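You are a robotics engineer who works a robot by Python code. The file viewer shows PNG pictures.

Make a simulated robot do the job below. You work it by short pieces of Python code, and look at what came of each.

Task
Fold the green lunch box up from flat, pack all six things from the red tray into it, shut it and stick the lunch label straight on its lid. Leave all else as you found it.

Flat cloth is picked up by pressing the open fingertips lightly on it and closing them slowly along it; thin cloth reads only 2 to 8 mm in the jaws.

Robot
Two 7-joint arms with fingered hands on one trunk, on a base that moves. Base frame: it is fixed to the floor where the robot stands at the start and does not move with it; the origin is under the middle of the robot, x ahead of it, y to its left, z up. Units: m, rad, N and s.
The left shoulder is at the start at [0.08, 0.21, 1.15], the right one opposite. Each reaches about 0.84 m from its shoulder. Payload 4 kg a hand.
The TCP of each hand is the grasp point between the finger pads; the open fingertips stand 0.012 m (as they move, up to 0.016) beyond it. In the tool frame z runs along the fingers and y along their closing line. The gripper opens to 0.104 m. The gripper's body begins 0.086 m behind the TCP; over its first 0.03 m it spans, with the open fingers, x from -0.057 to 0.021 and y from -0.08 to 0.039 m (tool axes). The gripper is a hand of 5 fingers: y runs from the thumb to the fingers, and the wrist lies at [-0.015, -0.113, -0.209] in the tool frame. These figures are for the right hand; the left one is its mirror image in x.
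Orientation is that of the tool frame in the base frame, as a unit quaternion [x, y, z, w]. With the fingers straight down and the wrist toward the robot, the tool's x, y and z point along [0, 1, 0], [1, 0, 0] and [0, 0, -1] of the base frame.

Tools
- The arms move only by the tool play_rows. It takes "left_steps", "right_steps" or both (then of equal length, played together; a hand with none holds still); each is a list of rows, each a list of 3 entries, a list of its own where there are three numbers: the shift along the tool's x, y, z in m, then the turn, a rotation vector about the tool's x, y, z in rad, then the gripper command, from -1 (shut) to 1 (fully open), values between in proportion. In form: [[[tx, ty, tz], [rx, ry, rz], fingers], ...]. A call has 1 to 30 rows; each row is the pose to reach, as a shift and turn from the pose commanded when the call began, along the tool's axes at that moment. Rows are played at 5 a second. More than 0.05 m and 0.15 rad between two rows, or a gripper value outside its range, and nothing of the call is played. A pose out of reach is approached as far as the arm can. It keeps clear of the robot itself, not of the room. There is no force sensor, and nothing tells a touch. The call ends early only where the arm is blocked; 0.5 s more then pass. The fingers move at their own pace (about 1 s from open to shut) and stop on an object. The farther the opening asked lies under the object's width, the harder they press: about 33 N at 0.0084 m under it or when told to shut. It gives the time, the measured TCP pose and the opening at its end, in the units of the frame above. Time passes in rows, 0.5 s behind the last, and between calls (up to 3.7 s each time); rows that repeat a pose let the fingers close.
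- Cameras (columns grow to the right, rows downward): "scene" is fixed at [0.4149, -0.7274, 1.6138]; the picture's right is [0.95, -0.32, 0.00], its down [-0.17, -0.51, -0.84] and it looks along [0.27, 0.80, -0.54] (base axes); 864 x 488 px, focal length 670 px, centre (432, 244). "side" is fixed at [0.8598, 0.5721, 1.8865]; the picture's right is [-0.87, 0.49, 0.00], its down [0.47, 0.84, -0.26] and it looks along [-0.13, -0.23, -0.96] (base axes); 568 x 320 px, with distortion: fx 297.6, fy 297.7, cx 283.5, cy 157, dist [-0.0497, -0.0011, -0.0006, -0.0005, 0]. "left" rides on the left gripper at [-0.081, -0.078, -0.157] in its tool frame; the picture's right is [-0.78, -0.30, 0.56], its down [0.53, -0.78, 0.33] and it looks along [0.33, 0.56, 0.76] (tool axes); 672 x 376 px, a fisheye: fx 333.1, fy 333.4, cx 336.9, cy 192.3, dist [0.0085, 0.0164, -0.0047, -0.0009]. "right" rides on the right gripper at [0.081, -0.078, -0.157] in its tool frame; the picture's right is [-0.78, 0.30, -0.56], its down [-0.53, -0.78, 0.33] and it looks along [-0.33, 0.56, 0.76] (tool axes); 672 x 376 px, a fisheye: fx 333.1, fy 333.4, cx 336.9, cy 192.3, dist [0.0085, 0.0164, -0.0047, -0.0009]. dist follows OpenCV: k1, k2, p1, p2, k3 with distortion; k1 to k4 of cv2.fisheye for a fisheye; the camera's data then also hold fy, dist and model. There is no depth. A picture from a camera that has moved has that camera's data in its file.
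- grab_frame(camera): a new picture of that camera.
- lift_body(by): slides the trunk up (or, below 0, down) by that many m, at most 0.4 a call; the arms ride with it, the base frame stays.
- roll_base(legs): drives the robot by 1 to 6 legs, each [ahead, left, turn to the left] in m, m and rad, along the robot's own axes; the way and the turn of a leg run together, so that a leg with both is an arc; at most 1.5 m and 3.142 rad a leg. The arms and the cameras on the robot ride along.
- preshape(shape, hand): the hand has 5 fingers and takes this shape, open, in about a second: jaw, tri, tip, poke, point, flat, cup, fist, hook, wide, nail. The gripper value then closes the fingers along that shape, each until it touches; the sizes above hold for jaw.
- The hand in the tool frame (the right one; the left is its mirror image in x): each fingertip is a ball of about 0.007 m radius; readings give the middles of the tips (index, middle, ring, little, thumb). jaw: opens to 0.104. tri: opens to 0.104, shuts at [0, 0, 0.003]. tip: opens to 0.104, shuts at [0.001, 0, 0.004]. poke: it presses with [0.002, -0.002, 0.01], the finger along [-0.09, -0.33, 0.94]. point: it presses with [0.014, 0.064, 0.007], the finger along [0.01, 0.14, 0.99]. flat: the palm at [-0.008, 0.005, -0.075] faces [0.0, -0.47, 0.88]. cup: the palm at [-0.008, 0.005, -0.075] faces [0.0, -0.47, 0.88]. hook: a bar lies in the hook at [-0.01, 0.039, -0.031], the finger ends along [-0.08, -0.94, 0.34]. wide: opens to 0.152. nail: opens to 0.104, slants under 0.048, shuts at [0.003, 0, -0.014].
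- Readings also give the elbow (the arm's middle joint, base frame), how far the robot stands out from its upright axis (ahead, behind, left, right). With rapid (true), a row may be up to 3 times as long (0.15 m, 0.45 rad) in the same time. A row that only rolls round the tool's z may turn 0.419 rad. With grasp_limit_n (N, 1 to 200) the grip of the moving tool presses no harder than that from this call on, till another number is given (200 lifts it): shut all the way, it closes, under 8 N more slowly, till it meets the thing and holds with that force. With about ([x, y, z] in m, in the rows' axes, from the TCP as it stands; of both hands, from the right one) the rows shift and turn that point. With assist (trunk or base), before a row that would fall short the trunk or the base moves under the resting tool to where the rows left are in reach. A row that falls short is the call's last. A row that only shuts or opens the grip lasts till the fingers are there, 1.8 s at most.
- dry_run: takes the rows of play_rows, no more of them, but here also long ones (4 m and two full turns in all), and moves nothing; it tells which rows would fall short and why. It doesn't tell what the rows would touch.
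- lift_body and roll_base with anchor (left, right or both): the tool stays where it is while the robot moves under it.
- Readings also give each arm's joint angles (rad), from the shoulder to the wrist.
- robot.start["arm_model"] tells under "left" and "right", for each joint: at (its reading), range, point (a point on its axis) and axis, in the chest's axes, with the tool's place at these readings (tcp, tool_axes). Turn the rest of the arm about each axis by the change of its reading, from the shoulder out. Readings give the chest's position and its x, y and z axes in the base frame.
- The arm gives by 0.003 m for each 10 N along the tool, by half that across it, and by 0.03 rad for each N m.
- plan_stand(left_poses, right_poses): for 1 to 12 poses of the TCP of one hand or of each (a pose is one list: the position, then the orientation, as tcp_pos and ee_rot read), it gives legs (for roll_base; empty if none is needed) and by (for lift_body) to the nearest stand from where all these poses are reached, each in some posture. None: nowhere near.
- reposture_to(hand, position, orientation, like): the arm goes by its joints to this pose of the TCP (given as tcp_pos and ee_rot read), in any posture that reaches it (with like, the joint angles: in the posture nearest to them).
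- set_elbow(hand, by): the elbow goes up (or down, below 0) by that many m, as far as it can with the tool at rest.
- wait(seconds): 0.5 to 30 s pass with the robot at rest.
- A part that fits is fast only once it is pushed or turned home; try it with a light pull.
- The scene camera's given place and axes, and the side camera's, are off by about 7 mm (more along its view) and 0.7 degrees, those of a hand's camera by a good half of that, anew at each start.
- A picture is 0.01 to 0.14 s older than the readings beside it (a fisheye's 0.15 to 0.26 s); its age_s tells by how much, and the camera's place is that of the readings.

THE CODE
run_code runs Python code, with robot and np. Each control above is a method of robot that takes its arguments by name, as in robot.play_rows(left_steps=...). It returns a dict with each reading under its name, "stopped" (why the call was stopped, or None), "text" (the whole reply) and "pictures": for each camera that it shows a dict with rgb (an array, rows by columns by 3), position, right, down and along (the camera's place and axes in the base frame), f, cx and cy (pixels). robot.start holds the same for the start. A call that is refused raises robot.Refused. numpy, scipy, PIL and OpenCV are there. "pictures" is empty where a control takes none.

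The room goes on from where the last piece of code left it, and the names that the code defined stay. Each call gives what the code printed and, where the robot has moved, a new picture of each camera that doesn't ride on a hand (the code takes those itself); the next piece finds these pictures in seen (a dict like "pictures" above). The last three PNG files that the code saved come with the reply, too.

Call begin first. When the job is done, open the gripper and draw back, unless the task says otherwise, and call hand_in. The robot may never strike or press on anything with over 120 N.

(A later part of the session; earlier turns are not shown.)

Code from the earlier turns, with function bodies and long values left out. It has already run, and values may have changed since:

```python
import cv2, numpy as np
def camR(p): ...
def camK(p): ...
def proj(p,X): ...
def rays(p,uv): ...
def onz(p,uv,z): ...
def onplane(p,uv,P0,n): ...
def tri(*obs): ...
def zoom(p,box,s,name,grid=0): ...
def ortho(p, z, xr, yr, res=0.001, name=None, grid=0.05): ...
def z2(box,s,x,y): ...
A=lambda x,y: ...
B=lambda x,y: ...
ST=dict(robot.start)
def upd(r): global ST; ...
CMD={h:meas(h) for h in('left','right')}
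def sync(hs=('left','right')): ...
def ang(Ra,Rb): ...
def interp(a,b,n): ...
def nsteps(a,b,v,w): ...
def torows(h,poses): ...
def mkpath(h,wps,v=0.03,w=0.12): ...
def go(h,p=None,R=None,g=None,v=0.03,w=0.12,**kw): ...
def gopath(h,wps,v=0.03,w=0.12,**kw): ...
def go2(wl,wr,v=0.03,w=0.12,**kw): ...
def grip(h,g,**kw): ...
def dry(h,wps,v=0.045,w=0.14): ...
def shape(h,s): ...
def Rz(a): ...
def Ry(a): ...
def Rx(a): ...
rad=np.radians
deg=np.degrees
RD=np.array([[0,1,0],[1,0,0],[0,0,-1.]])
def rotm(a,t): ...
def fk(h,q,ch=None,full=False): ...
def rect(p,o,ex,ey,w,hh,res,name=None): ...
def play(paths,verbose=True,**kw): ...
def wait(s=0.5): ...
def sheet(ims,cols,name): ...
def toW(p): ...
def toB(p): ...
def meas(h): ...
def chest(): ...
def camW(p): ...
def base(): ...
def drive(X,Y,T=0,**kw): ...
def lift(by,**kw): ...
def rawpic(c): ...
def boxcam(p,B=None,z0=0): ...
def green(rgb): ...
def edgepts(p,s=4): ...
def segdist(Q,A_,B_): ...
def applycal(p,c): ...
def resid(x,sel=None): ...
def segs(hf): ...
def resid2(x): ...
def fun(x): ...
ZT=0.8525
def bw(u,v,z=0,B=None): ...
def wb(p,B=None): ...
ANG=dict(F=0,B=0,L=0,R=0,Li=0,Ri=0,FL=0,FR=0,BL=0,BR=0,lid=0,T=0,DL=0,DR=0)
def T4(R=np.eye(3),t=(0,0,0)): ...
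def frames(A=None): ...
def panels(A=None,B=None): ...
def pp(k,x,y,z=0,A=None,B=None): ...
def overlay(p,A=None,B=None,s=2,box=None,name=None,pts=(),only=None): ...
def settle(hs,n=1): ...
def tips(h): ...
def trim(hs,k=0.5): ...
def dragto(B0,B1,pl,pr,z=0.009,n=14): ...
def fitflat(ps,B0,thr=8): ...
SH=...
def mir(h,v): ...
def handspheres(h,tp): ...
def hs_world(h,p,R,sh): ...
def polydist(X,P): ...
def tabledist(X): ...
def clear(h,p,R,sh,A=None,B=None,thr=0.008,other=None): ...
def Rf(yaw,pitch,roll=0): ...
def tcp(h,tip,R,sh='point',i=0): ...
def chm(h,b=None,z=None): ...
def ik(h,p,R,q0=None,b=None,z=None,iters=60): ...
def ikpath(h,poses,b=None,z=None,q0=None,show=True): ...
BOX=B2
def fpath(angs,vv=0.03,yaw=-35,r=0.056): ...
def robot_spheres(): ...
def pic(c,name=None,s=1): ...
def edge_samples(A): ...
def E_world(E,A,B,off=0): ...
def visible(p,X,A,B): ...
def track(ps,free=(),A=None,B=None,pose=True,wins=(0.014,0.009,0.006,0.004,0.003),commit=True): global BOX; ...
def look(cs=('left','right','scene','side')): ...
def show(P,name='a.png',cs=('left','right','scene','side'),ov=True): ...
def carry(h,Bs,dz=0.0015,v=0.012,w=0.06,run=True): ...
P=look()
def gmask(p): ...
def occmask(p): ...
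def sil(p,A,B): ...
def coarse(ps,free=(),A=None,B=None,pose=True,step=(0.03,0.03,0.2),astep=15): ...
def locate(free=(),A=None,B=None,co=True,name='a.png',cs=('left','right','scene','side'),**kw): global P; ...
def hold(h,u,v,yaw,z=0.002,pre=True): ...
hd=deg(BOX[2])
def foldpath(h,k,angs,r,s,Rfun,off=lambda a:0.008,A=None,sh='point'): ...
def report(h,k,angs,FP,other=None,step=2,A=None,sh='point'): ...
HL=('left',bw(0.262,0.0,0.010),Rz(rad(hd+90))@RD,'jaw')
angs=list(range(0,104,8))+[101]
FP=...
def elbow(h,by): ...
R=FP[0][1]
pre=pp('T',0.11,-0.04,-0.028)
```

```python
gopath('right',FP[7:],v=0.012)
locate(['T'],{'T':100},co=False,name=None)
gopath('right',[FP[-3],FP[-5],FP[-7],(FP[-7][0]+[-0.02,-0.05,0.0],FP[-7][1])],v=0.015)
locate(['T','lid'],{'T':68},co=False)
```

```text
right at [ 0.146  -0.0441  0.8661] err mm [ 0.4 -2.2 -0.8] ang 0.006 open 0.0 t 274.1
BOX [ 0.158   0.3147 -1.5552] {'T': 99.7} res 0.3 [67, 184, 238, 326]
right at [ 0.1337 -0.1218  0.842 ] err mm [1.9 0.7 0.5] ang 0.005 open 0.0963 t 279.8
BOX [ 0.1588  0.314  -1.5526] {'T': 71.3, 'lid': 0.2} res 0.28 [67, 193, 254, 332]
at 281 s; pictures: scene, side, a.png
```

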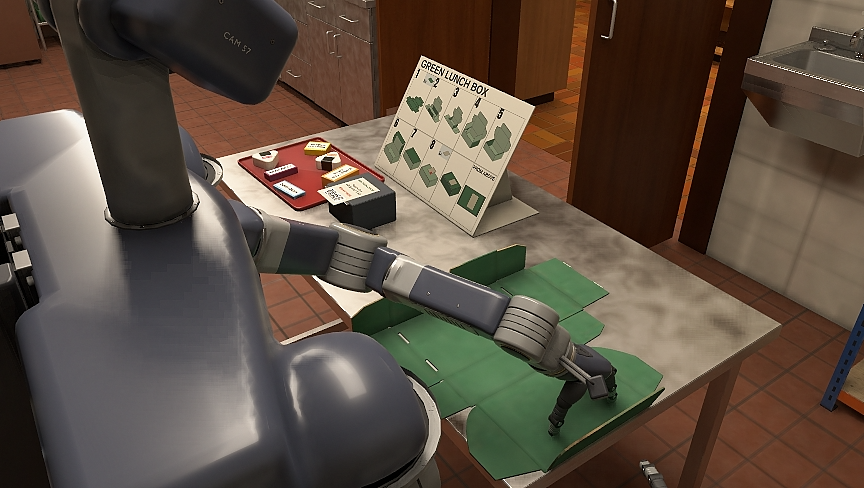

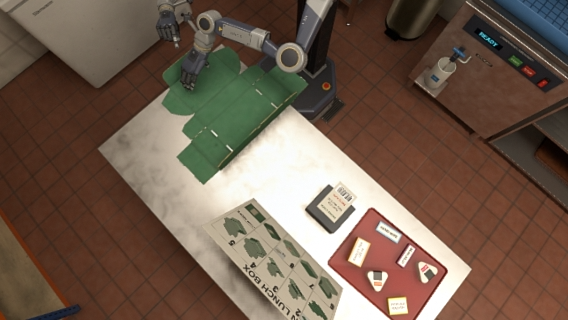

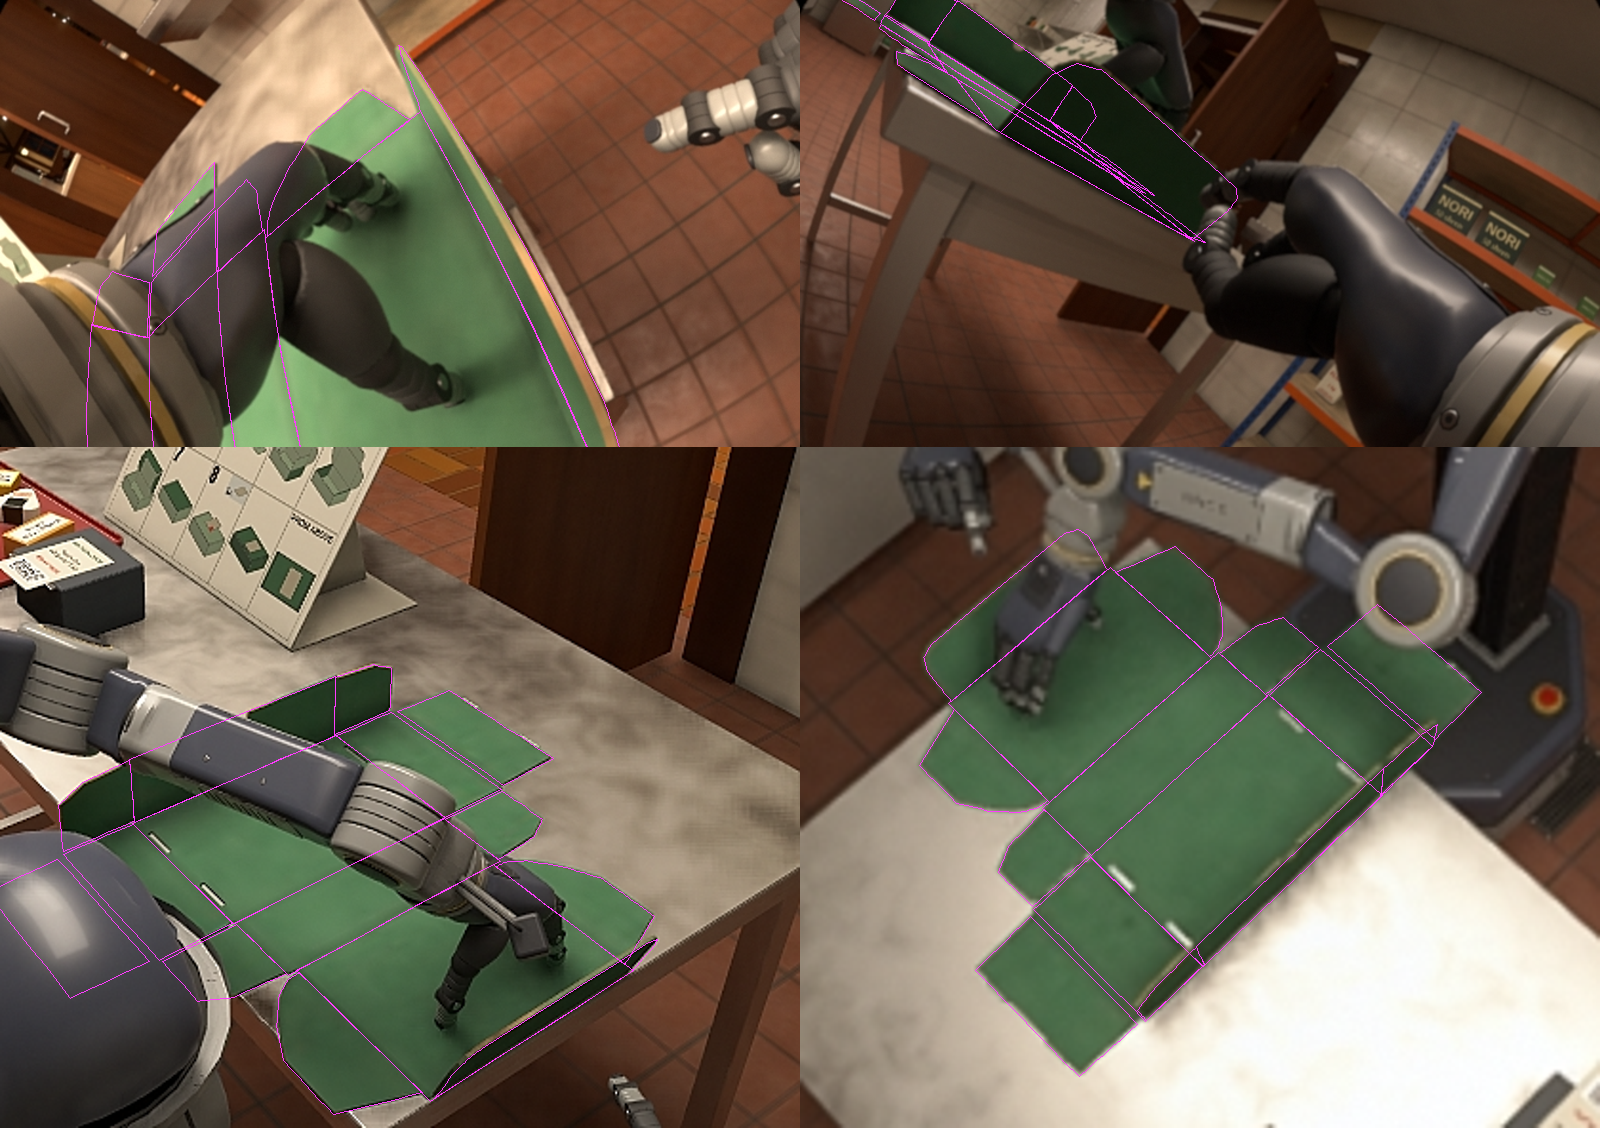

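```python
gopath('right',[(CMD['right'][0]+[0,-0.07,0.0],),(CMD['right'][0]+[-0.02,-0.09,0.10],)])
Rg=CMD['left'][1]
gopath('left',[(bw(0.262,0,0.018),),(bw(0.335,0,0.018),)],v=0.008)
gopath('left',[(bw(0.30,0,0.02),),(bw(0.28,0,0.11),),(bw(0.05,-0.09,0.15),)])
shape('left','flat')
locate(['T','F'],B=[BOX[0],BOX[1]-0.038,BOX[2]])
hd=deg(BOX[2])
SH['flatL']=mir('left',ST['left_fingertips']).tolist(); print(SH['flatL'])
for pit in(30,40,50):
    Rh=Rf(hd+90,pit+10); ph=tcp('left',bw(-0.018,-0.075,0.008),Rh,'flatL',1)
    S,N=hs_world('left',ph,Rh,'flatL'); print(pit,[round(float((ph+Rh@mir('left',t))[2]-ZT),3) for t in SH['flatL']],clear('left',ph,Rh,'flatL',{'B':121,'lid':6},thr=0.015))
```

```text
right at [ 0.1106 -0.2128  0.9423] err mm [-1.2 -0.4  0.8] ang 0.006 open 0.0963 t 284.8
left at [ 0.1679 -0.0204  0.8708] err mm [3.1 0.6 0.3] ang 0.001 open 0.103 t 287.9
left at [0.0702 0.2613 1.0015] err mm [ 0.5 -1.1 -1. ] ang 0.004 open 0.1042 t 291.3
left flat [[-0.011, 0.0904, -0.0187], [0.0103, 0.1021, -0.0153], [0.0319, 0.0941, -0.0215], [0.0535, 0.0723, -0.0324], [-0.0457, 0.0537, -0.0455]] 0.0
coarse [ 0.165  0.278 -1.573 75.06  91.258]
BOX [ 0.1664  0.2783 -1.5804] {'T': 69.2, 'F': 88.7} res 0.3 [220, 355, 347, 367]
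[[0.0121, 0.0923, -0.0202], [-0.0113, 0.1059, -0.0202], [-0.0321, 0.0981, -0.0235], [-0.0543, 0.0724, -0.0333], [0.0408, 0.0554, -0.0471]]
30 [0.003, 0.008, 0.008, 0.008, 0.014] base:f0t -5 | F:f3t 11 | FR:f3t 13 | R:thp 4 | Ri:thp 2 | table:f0t -3
40 [0.005, 0.008, 0.01, 0.014, 0.024] base:f0t -3 | F:f3t 11 | FR:f3t 14 | R:f3t 10 | table:f0t -1
50 [0.008, 0.008, 0.011, 0.02, 0.033] base:f0t 0 | F:f3t 11 | FR:f3t 14 | BR:tht 14 | table:f0t 2
at 293 s; pictures: scene, side, a.png
```

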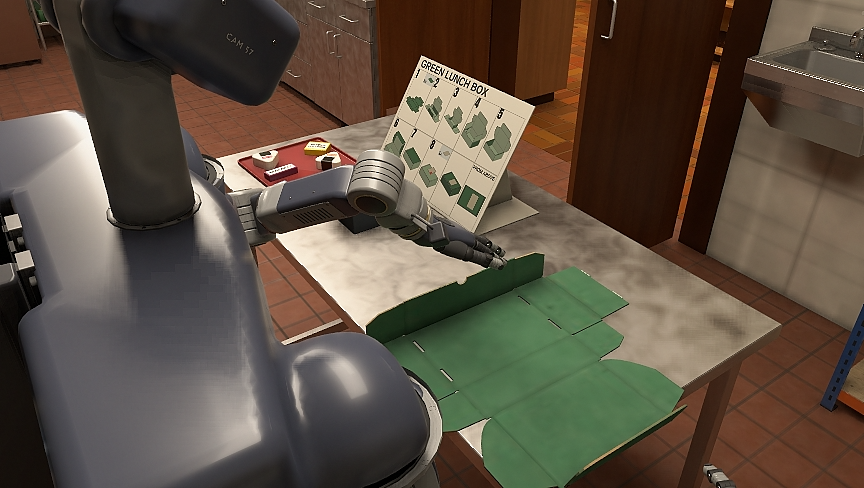

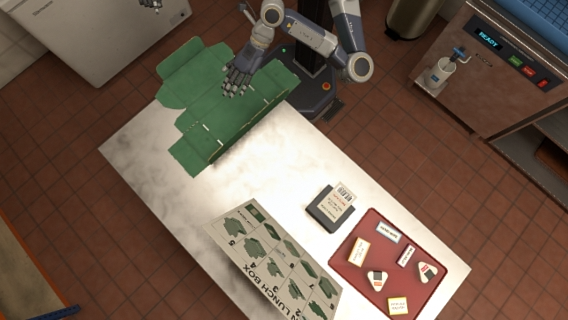

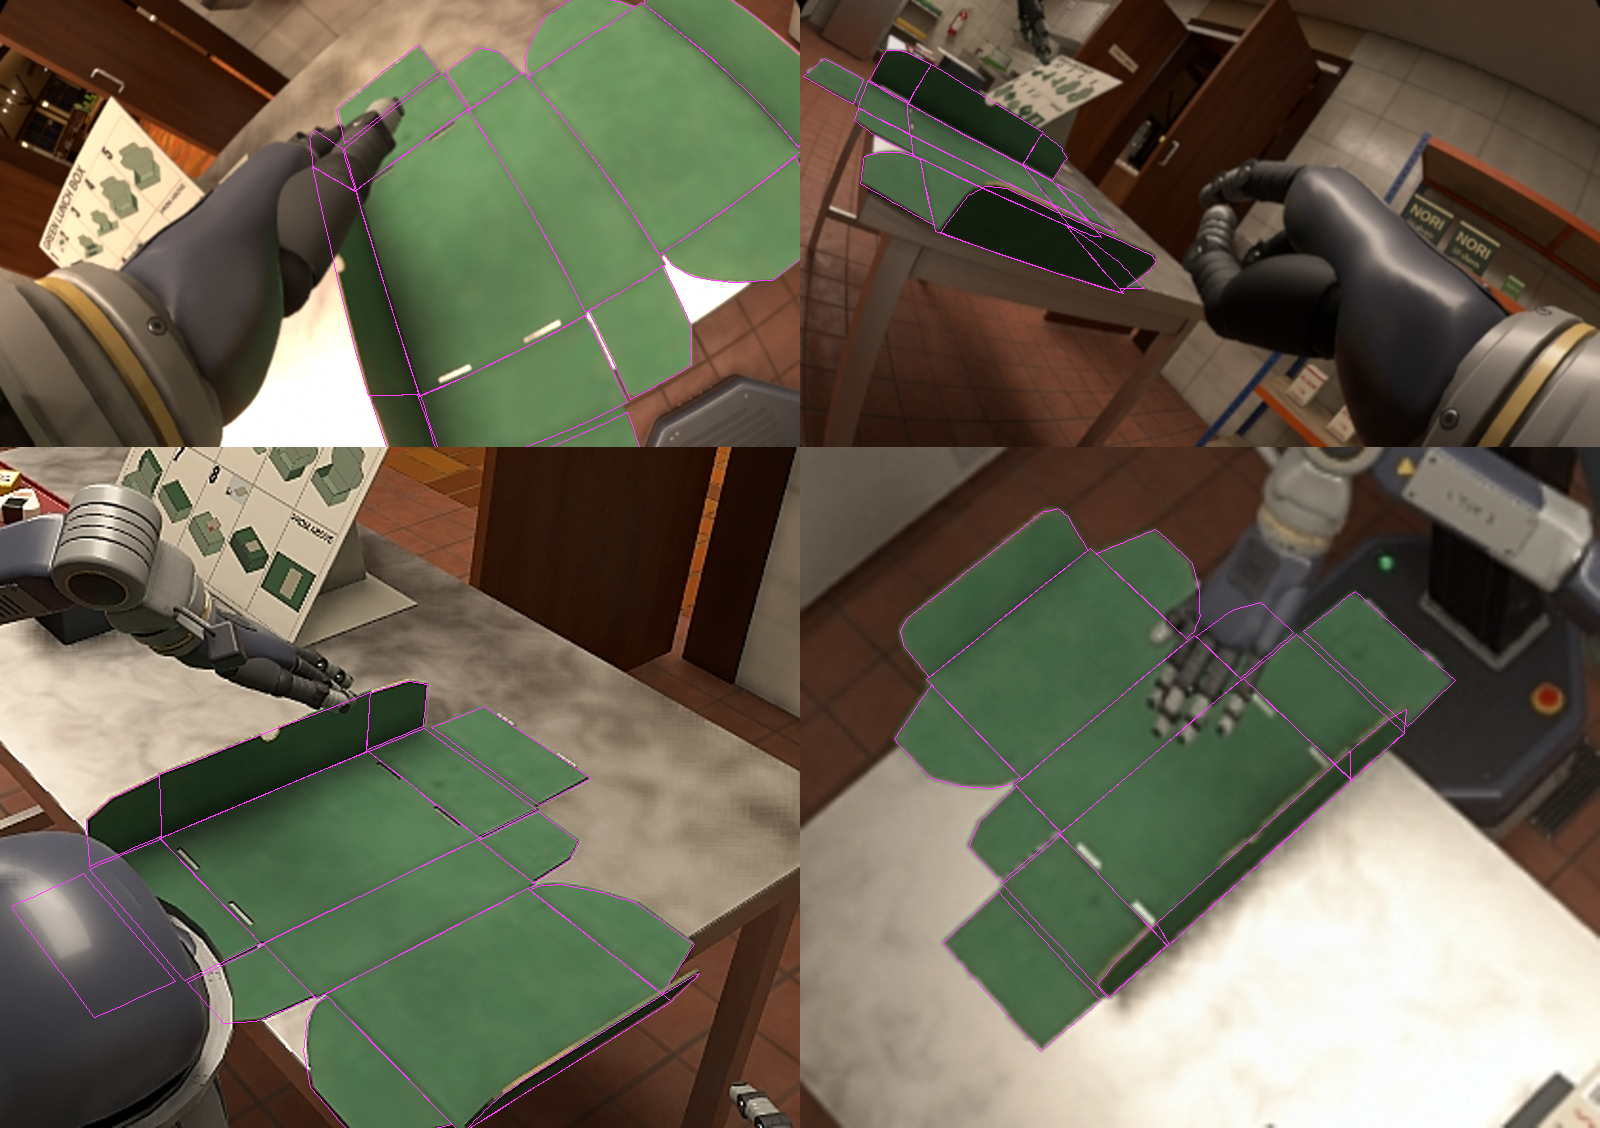

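```python
SH['flatL']=mir('left',ST['left_fingertips']).tolist()
Rh=Rf(hd+90,60); ph=tcp('left',bw(-0.017,-0.06,0.008),Rh,'flatL',1)
gopath('left',[(ph+[0,0,0.10],Rh),(ph+[0,0,0.02],Rh)]); trim('left')
for dz in(0.003,-0.002,-0.006,-0.010):
    go('left',ph+[0,0,dz],v=0.009,verbose=False); print(dz,((meas('left')[0]-CMD['left'][0])*1000).round(1),np.array([wb(t) for t in tips('left')]).round(3).tolist())
HL=('left',*meas('left'),mir('left',ST['left_fingertips']))
def backpath(bs,vv=-0.045):
    out=[];AA=[]
    for b in bs:
        s=np.interp(b,[0,30,50,62,72,80],[0.205,0.205,0.16,0.115,0.075,0.057]); lam=np.interp(b,[0,15],[0,1])*max(0,24*(s-0.072)/s)-np.interp(s,[0.06,0.1],[5,0])*np.cos(rad(b))
        A={'B':b,'lid':lam}; o=0.008+np.interp(b,[0,20],[0.004,0])
        t=pp('lid',s-0.072,vv,-o,A) if s>0.072 else pp('B',s,vv,-o,A)
        R=Rf(hd+90+65,np.interp(b,[0,50,80,121],[8,15,28,35])); out.append((tcp('right',t,R),R)); AA.append(A)
    return out,AA
bs=[0,4,8,12,16,20,25,30,35,40,45,50,54,58,62,66,70,75,80,86,92,98,104,110,116,121]
FP,AA=backpath(bs)
for b,f,A in list(zip(bs,FP,AA))[1::2]: print(b,round(A['lid']),clear('right',*f,'point',A,other=HL),' ||',clear(*HL,A))
ikpath('right',FP[::5])
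```

```text
left at [0.0011 0.283  0.858 ] err mm [-0.3 -2.6  1.4] ang 0.002 open 0.0 t 294.6
0.003 [ 0.1 -0.1  0.4] [[0.006, -0.073, 0.011], [-0.017, -0.06, 0.011], [-0.038, -0.068, 0.014], [-0.06, -0.094, 0.023], [0.035, -0.111, 0.037]]
-0.002 [0.1 0.7 1.4] [[0.006, -0.07, 0.01], [-0.016, -0.06, 0.007], [-0.039, -0.068, 0.011], [-0.061, -0.094, 0.019], [0.034, -0.111, 0.033]]
-0.006 [1.  1.6 2.4] [[0.005, -0.07, 0.008], [-0.019, -0.058, 0.006], [-0.039, -0.067, 0.009], [-0.062, -0.093, 0.017], [0.033, -0.111, 0.03]]
-0.01 [ 2.6 -0.2  2.9] [[0.004, -0.069, 0.01], [-0.017, -0.056, 0.005], [-0.038, -0.066, 0.006], [-0.06, -0.092, 0.014], [0.035, -0.11, 0.027]]
4 4 lid:f0m -7 | T:f0m -9  || base:f1t -3 | table:f1t -1
12 12 lid:f0m -8 | T:f0m -8  || base:f1t -3 | table:f1t -1
20 16 lid:f0m -6 | T:f0m -6  || base:f1t -3 | table:f1t -1
30 16 lid:f0m -4 | T:f0m -2  || base:f1t -3 | table:f1t -1
40 15 lid:f0m -1  || base:f1t -3 | table:f1t -1
50 13 lid:f0t 0  || base:f1t -3 | table:f1t -1
58 11 lid:f0t 0  || base:f1t -3 | table:f1t -1
66 6 lid:f0t 0  || base:f1t -3 | table:f1t -1
75 -1 B:f0t 0 | lid:f0t 1  || base:f1t -3 | table:f1t -1
86 0 B:f0t 0 | lid:f0t 3  || base:f1t -3 | table:f1t -1
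98 1 B:f0t 0 | lid:f0t 5  || base:f1t -3 | table:f1t -1
110 2 B:f0t 0 | lid:f0t 7  || base:f1t -3 | table:f1t -1
121 3 B:f0t 0  || base:f1t -3 | table:f1t -1
[ 0.81  0.37 -0.68  0.84  1.91 -1.41 -2.02] err 0.000 margin 0.60 j6 elbow [-0.25 -0.2   0.93]
[ 0.87  0.28 -0.68  1.36  1.7  -1.33 -1.57] err 0.000 margin 0.67 j6 elbow [-0.27 -0.18  0.92]
[ 0.74  0.26 -0.73  1.57  1.55 -1.15 -1.33] err 0.000 margin 0.86 j6 elbow [-0.26 -0.17  0.92]
[ 0.6   0.27 -0.81  1.55  1.36 -0.97 -1.21] err 0.000 margin 1.02 j4 elbow [-0.26 -0.17  0.92]
[ 0.48  0.33 -0.87  1.52  1.16 -0.88 -1.  ] err 0.000 margin 1.04 j4 elbow [-0.23 -0.18  0.93]
[ 0.37  0.41 -0.9   1.52  1.01 -0.86 -0.78] err 0.000 margin 1.05 j4 elbow [-0.21 -0.18  0.93]
at 299 s; pictures: scene, side
```

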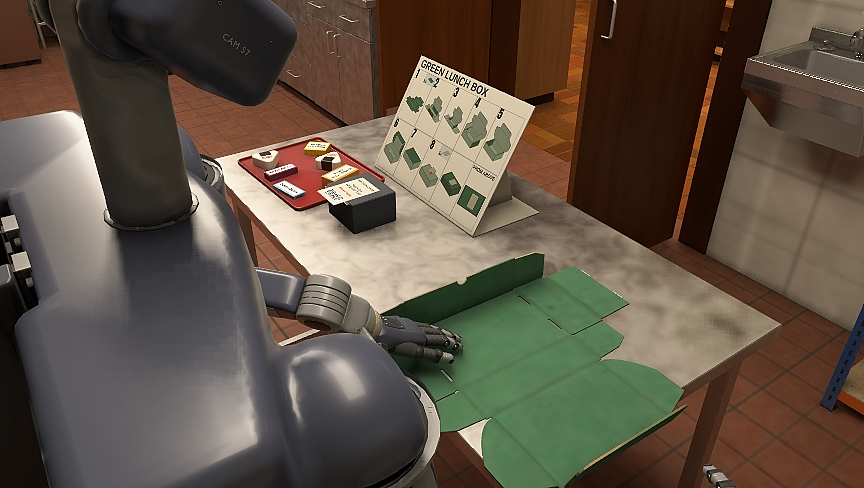

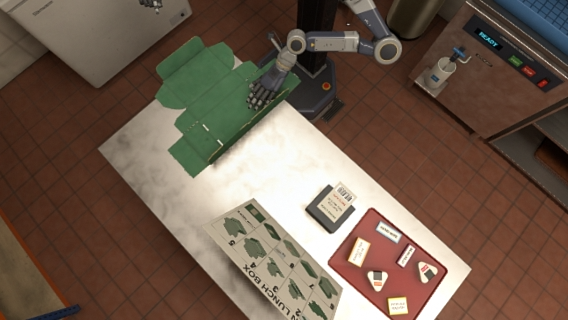

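```python
go('left',ph+[0,0,-0.015],v=0.009); print(np.array([wb(t) for t in tips('left')]).round(3).tolist())
R=FP[0][1]; pre=pp('lid',0.23,-0.08,-0.035,{'B':0})
gopath('right',[(tcp('right',pre+[0,0,0.03],R),R),(tcp('right',pre,R),R)]); trim('right')
go('right',tcp('right',pp('lid',0.136,-0.045,-0.026),R),R,v=0.018)
gopath('right',FP[:12],v=0.015)
locate(['B','lid','T'],{'B':50,'lid':13},co=True)
```

```text
left at [0.0033 0.2855 0.8264] err mm [ 2.  -0.1  4.8] ang 0.039 open 0.0 t 299.9
[[0.004, -0.068, 0.006], [-0.017, -0.056, 0.005], [-0.04, -0.068, 0.006], [-0.061, -0.092, 0.013], [0.035, -0.111, 0.025]]
right at [ 0.0763 -0.1413  0.7676] err mm [-3.   1.4  0.6] ang 0.005 open 0.0963 t 301.8
right at [ 0.1148 -0.0476  0.775 ] err mm [-0.5  1.5 -0.6] ang 0.005 open 0.0963 t 304.8
right at [0.1149 0.0613 0.9361] err mm [ 1.1  0.7 -0.1] ang 0.004 open 0.0963 t 309.9
coarse [ 0.164  0.274 -1.569 38.726 31.853 57.953]
BOX [ 0.1666  0.2786 -1.5828] {'B': 50.2, 'lid': 13.0, 'T': 67.1} res 0.31 [148, 179, 253, 397]
at 310 s; pictures: scene, side, a.png
```

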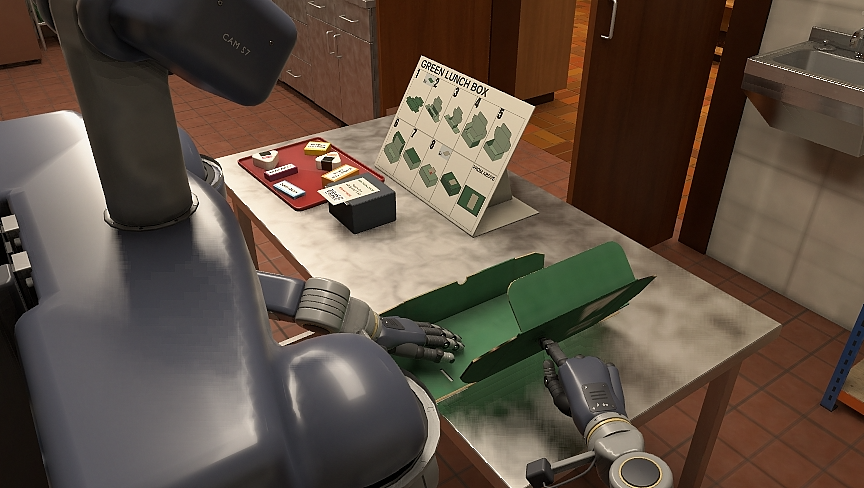

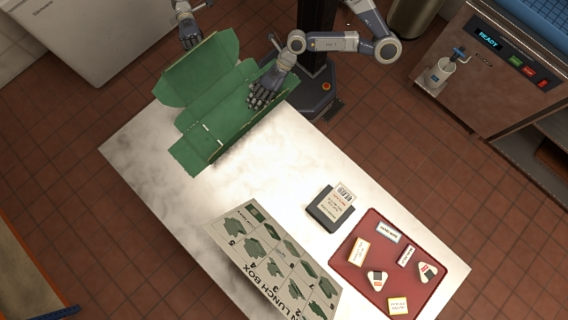

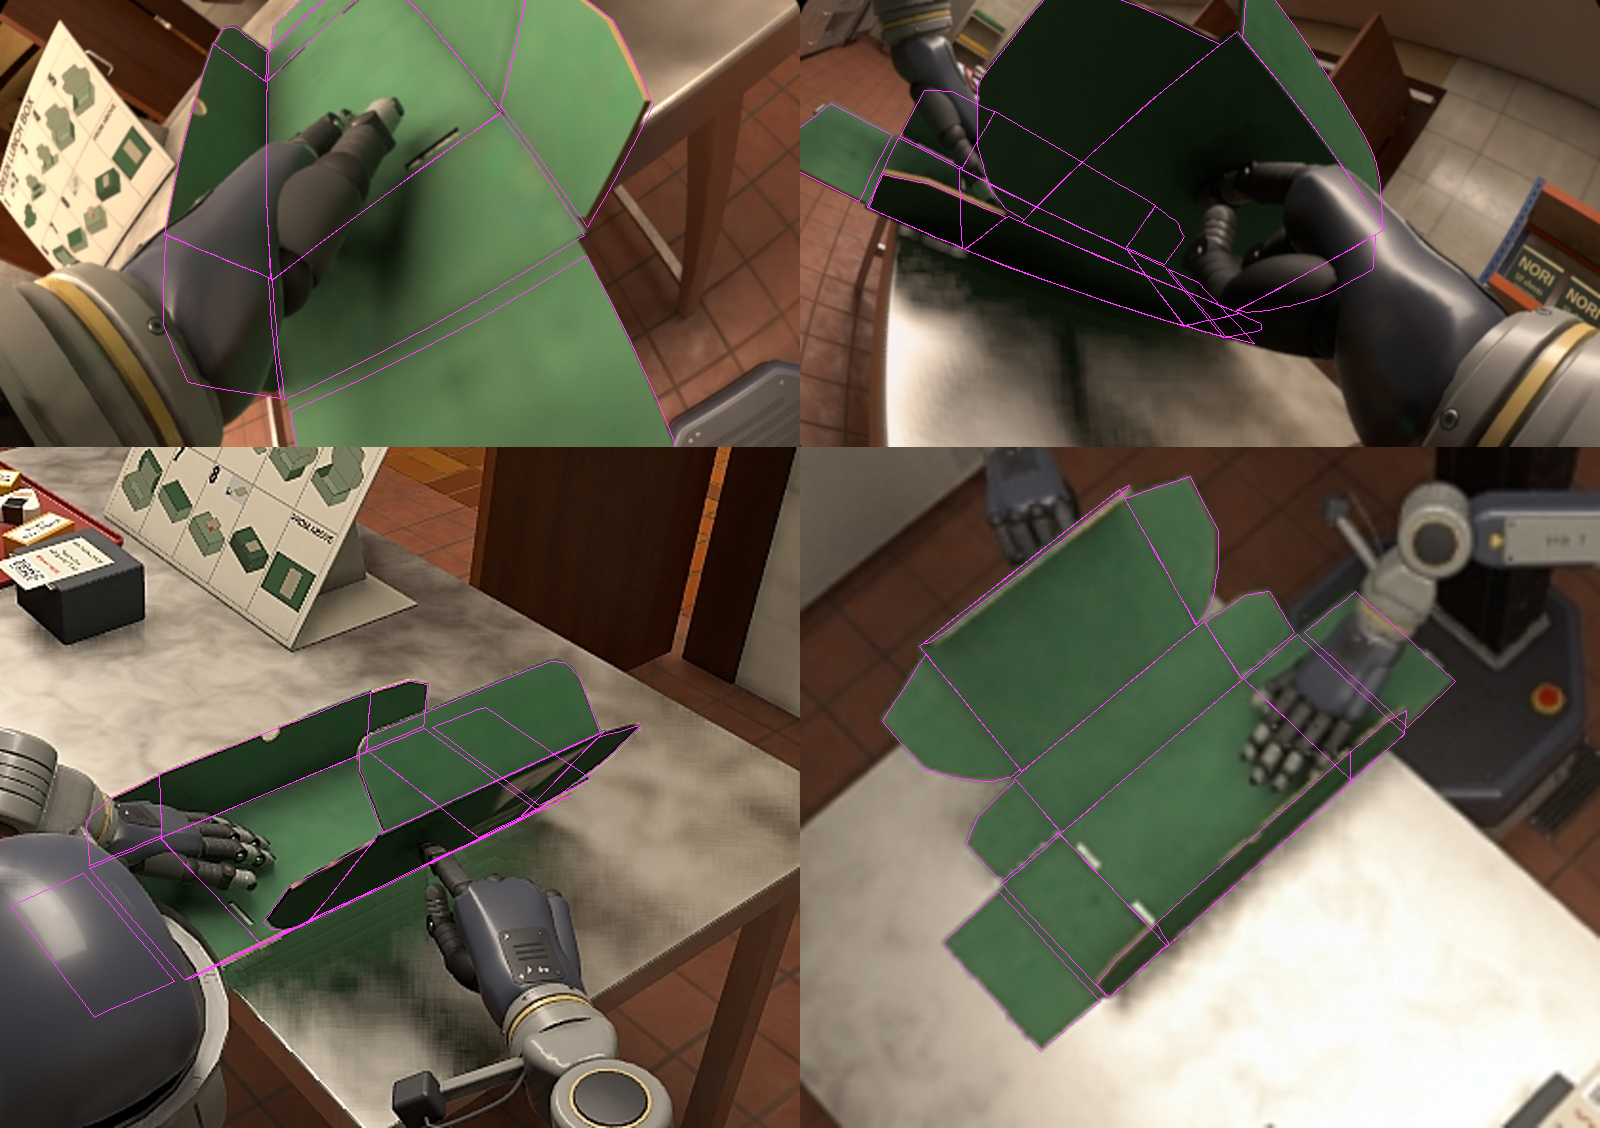

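```python
gopath('right',FP[12:20],v=0.012)
locate(['B','lid','T'],{'B':86,'lid':0},co=False,name=None)
gopath('right',FP[20:24],v=0.012)
locate(['B','lid','T'],{'B':110,'lid':2},co=False)
```

```text
right at [0.1115 0.1339 0.8789] err mm [1.3 1.1 4.7] ang 0.027 open 0.0 t 313.7
BOX [ 0.1676  0.2781 -1.5848] {'B': 92.9, 'lid': -1.9, 'T': 31.5} res 0.32 [174, 102, 200, 354]
right at [0.1105 0.1568 0.8873] err mm [1.  2.3 9.2] ang 0.04 open 0.0 t 315.5
BOX [ 0.1669  0.2777 -1.5849] {'B': 111.4, 'lid': -3.4, 'T': 49.5} res 0.42 [152, 117, 215, 332]
at 316 s; pictures: scene, side, a.png
```

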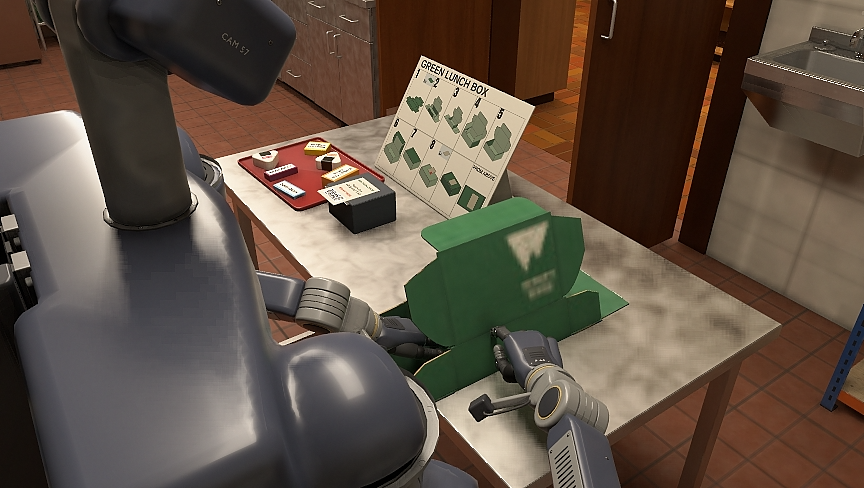

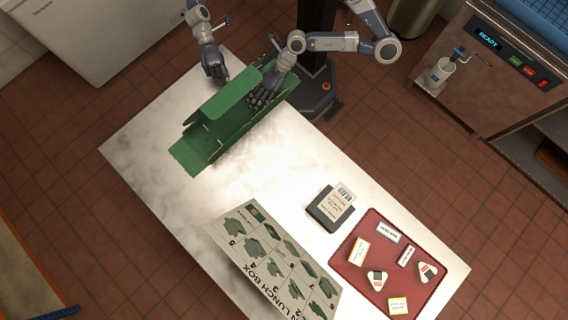

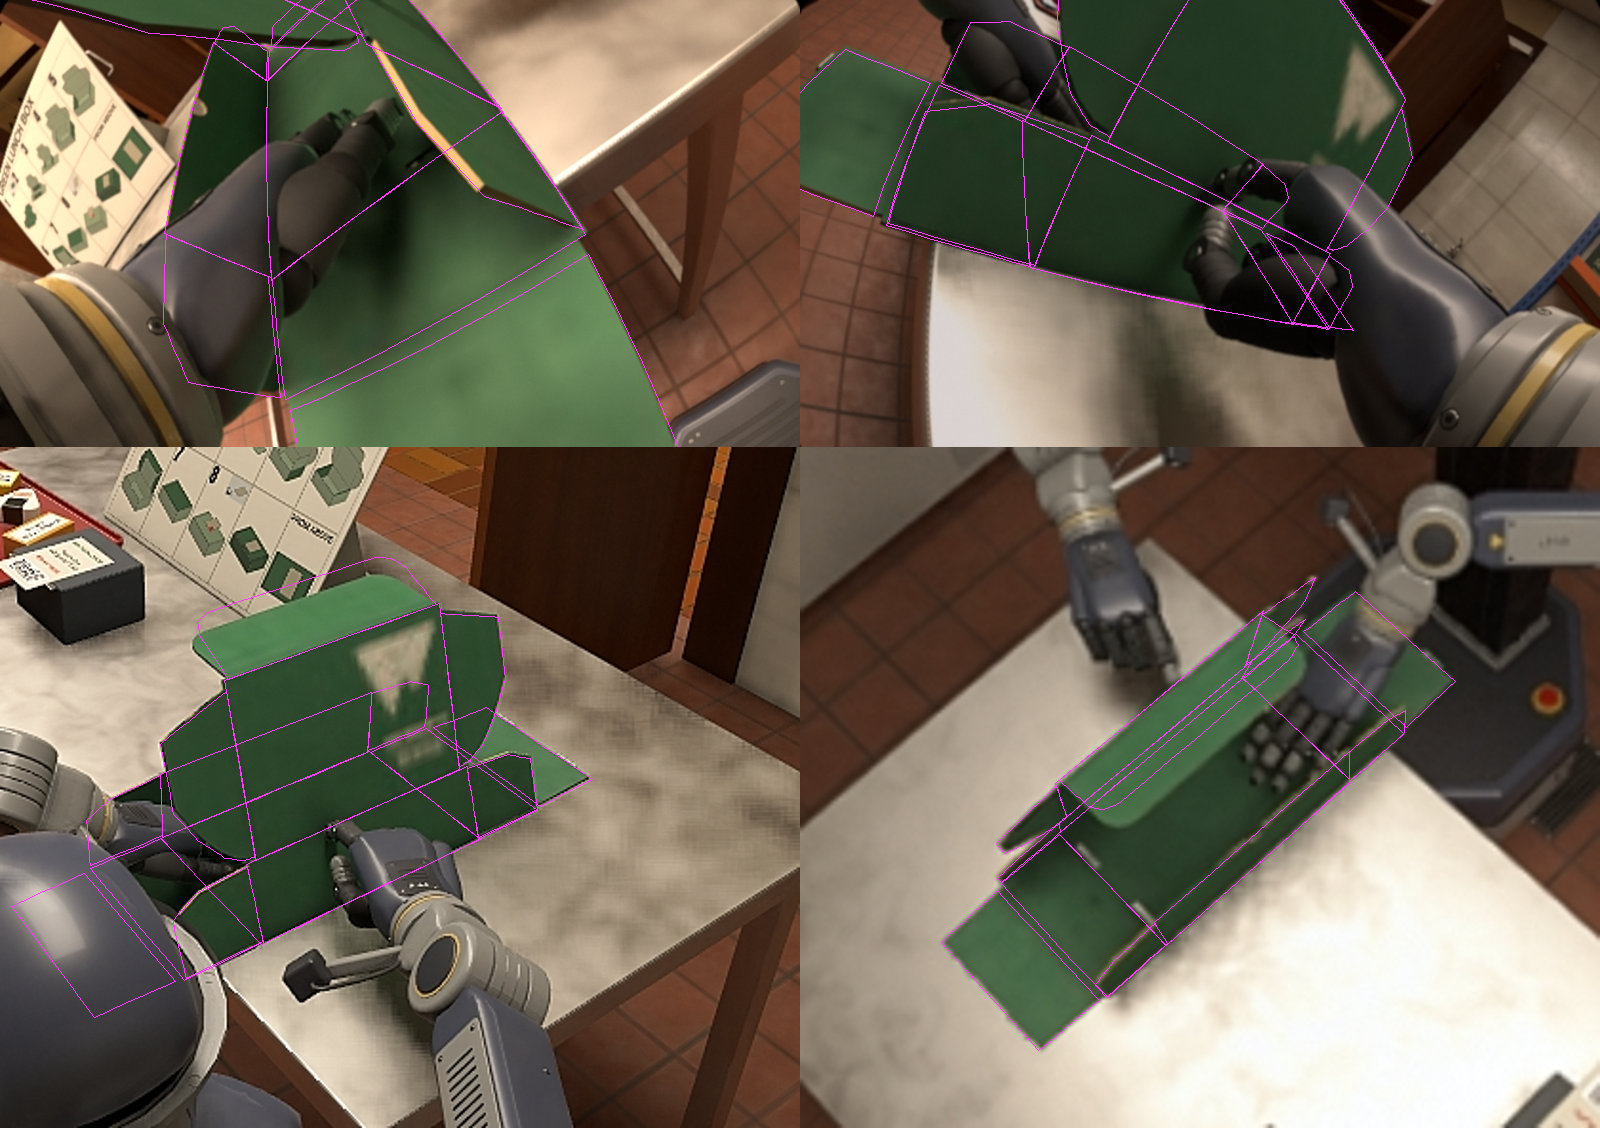

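```python
ANG['T']=69
R=Rf(hd+90+65,34)
go('right',tcp('right',pp('B',0.063,-0.045,-0.008,{'B':117}),R),R,v=0.008)
locate(['B','lid'],{'B':117,'lid':-2},co=False,name=None)
gopath('right',[(tcp('right',pp('B',0.066,-0.045,-0.008,{'B':b}),R),R) for b in(108,98,88,75)]+[(tcp('right',bw(0.17,-0.06,0.075),R),R)],v=0.01)
wait(1); locate(['B','lid','T'],{'B':88,'lid':0},co=False)
```

```text
right at [0.1105 0.1661 0.8915] err mm [1.  2.9 9. ] ang 0.043 open 0.096 t 316.8
BOX [ 0.1673  0.2781 -1.5847] {'B': 116.5, 'lid': -3.5} res 0.31 [114, 105, 222, 360]
right at [0.0954 0.053  0.8986] err mm [2.  0.7 0.9] ang 0.007 open 0.096 t 320.8
BOX [ 0.1656  0.2784 -1.5854] {'B': 74.9, 'lid': 29.7, 'T': 26.3} res 0.33 [158, 118, 181, 319]
at 322 s; pictures: scene, side, a.png
```

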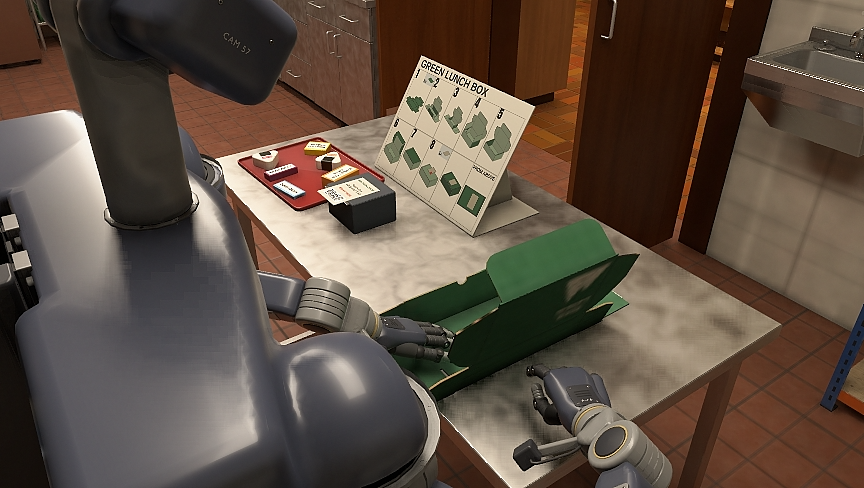

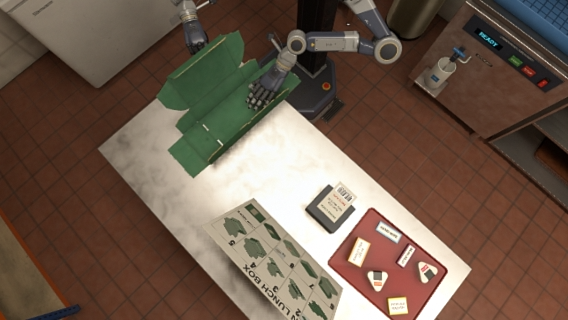

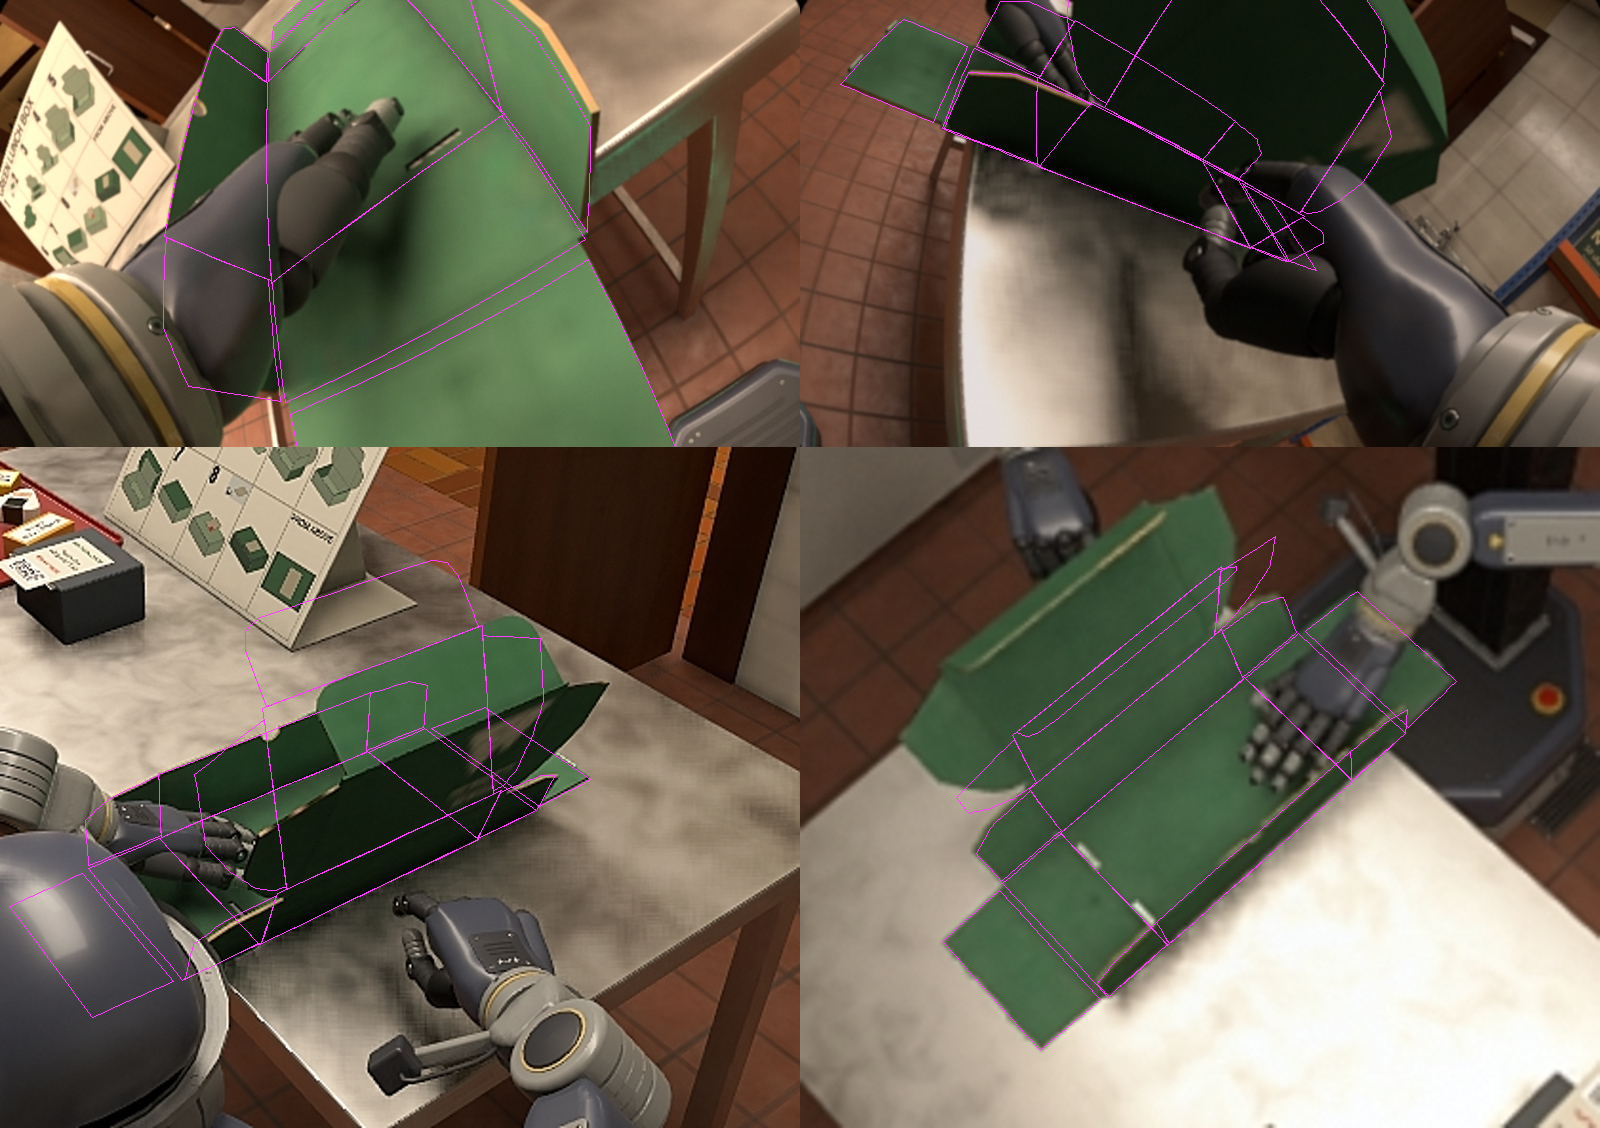

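```python
locate(['B','lid'],{'B':72,'lid':-8,'T':69},B=[0.1672,0.278,-1.5847],co=False)
track(list(P.values()),['B','lid','T']); print(ST['right_fingertips'])
```

```text
BOX [ 0.1664  0.2782 -1.5848] {'B': 72.0, 'lid': -1.9} res 0.3 [159, 162, 278, 400]
BOX [ 0.1663  0.2783 -1.5837] {'B': 70.8, 'lid': 0.0, 'T': 66.3} res 0.31 [159, 162, 276, 400]
[[0.0142, 0.0622, 0.0003], [-0.0098, -0.0066, -0.0573], [-0.0247, -0.0088, -0.0622], [-0.0372, -0.0101, -0.067], [0.0168, 0.0298, -0.0273]]
at 323 s; pictures: scene, side, a.png
```

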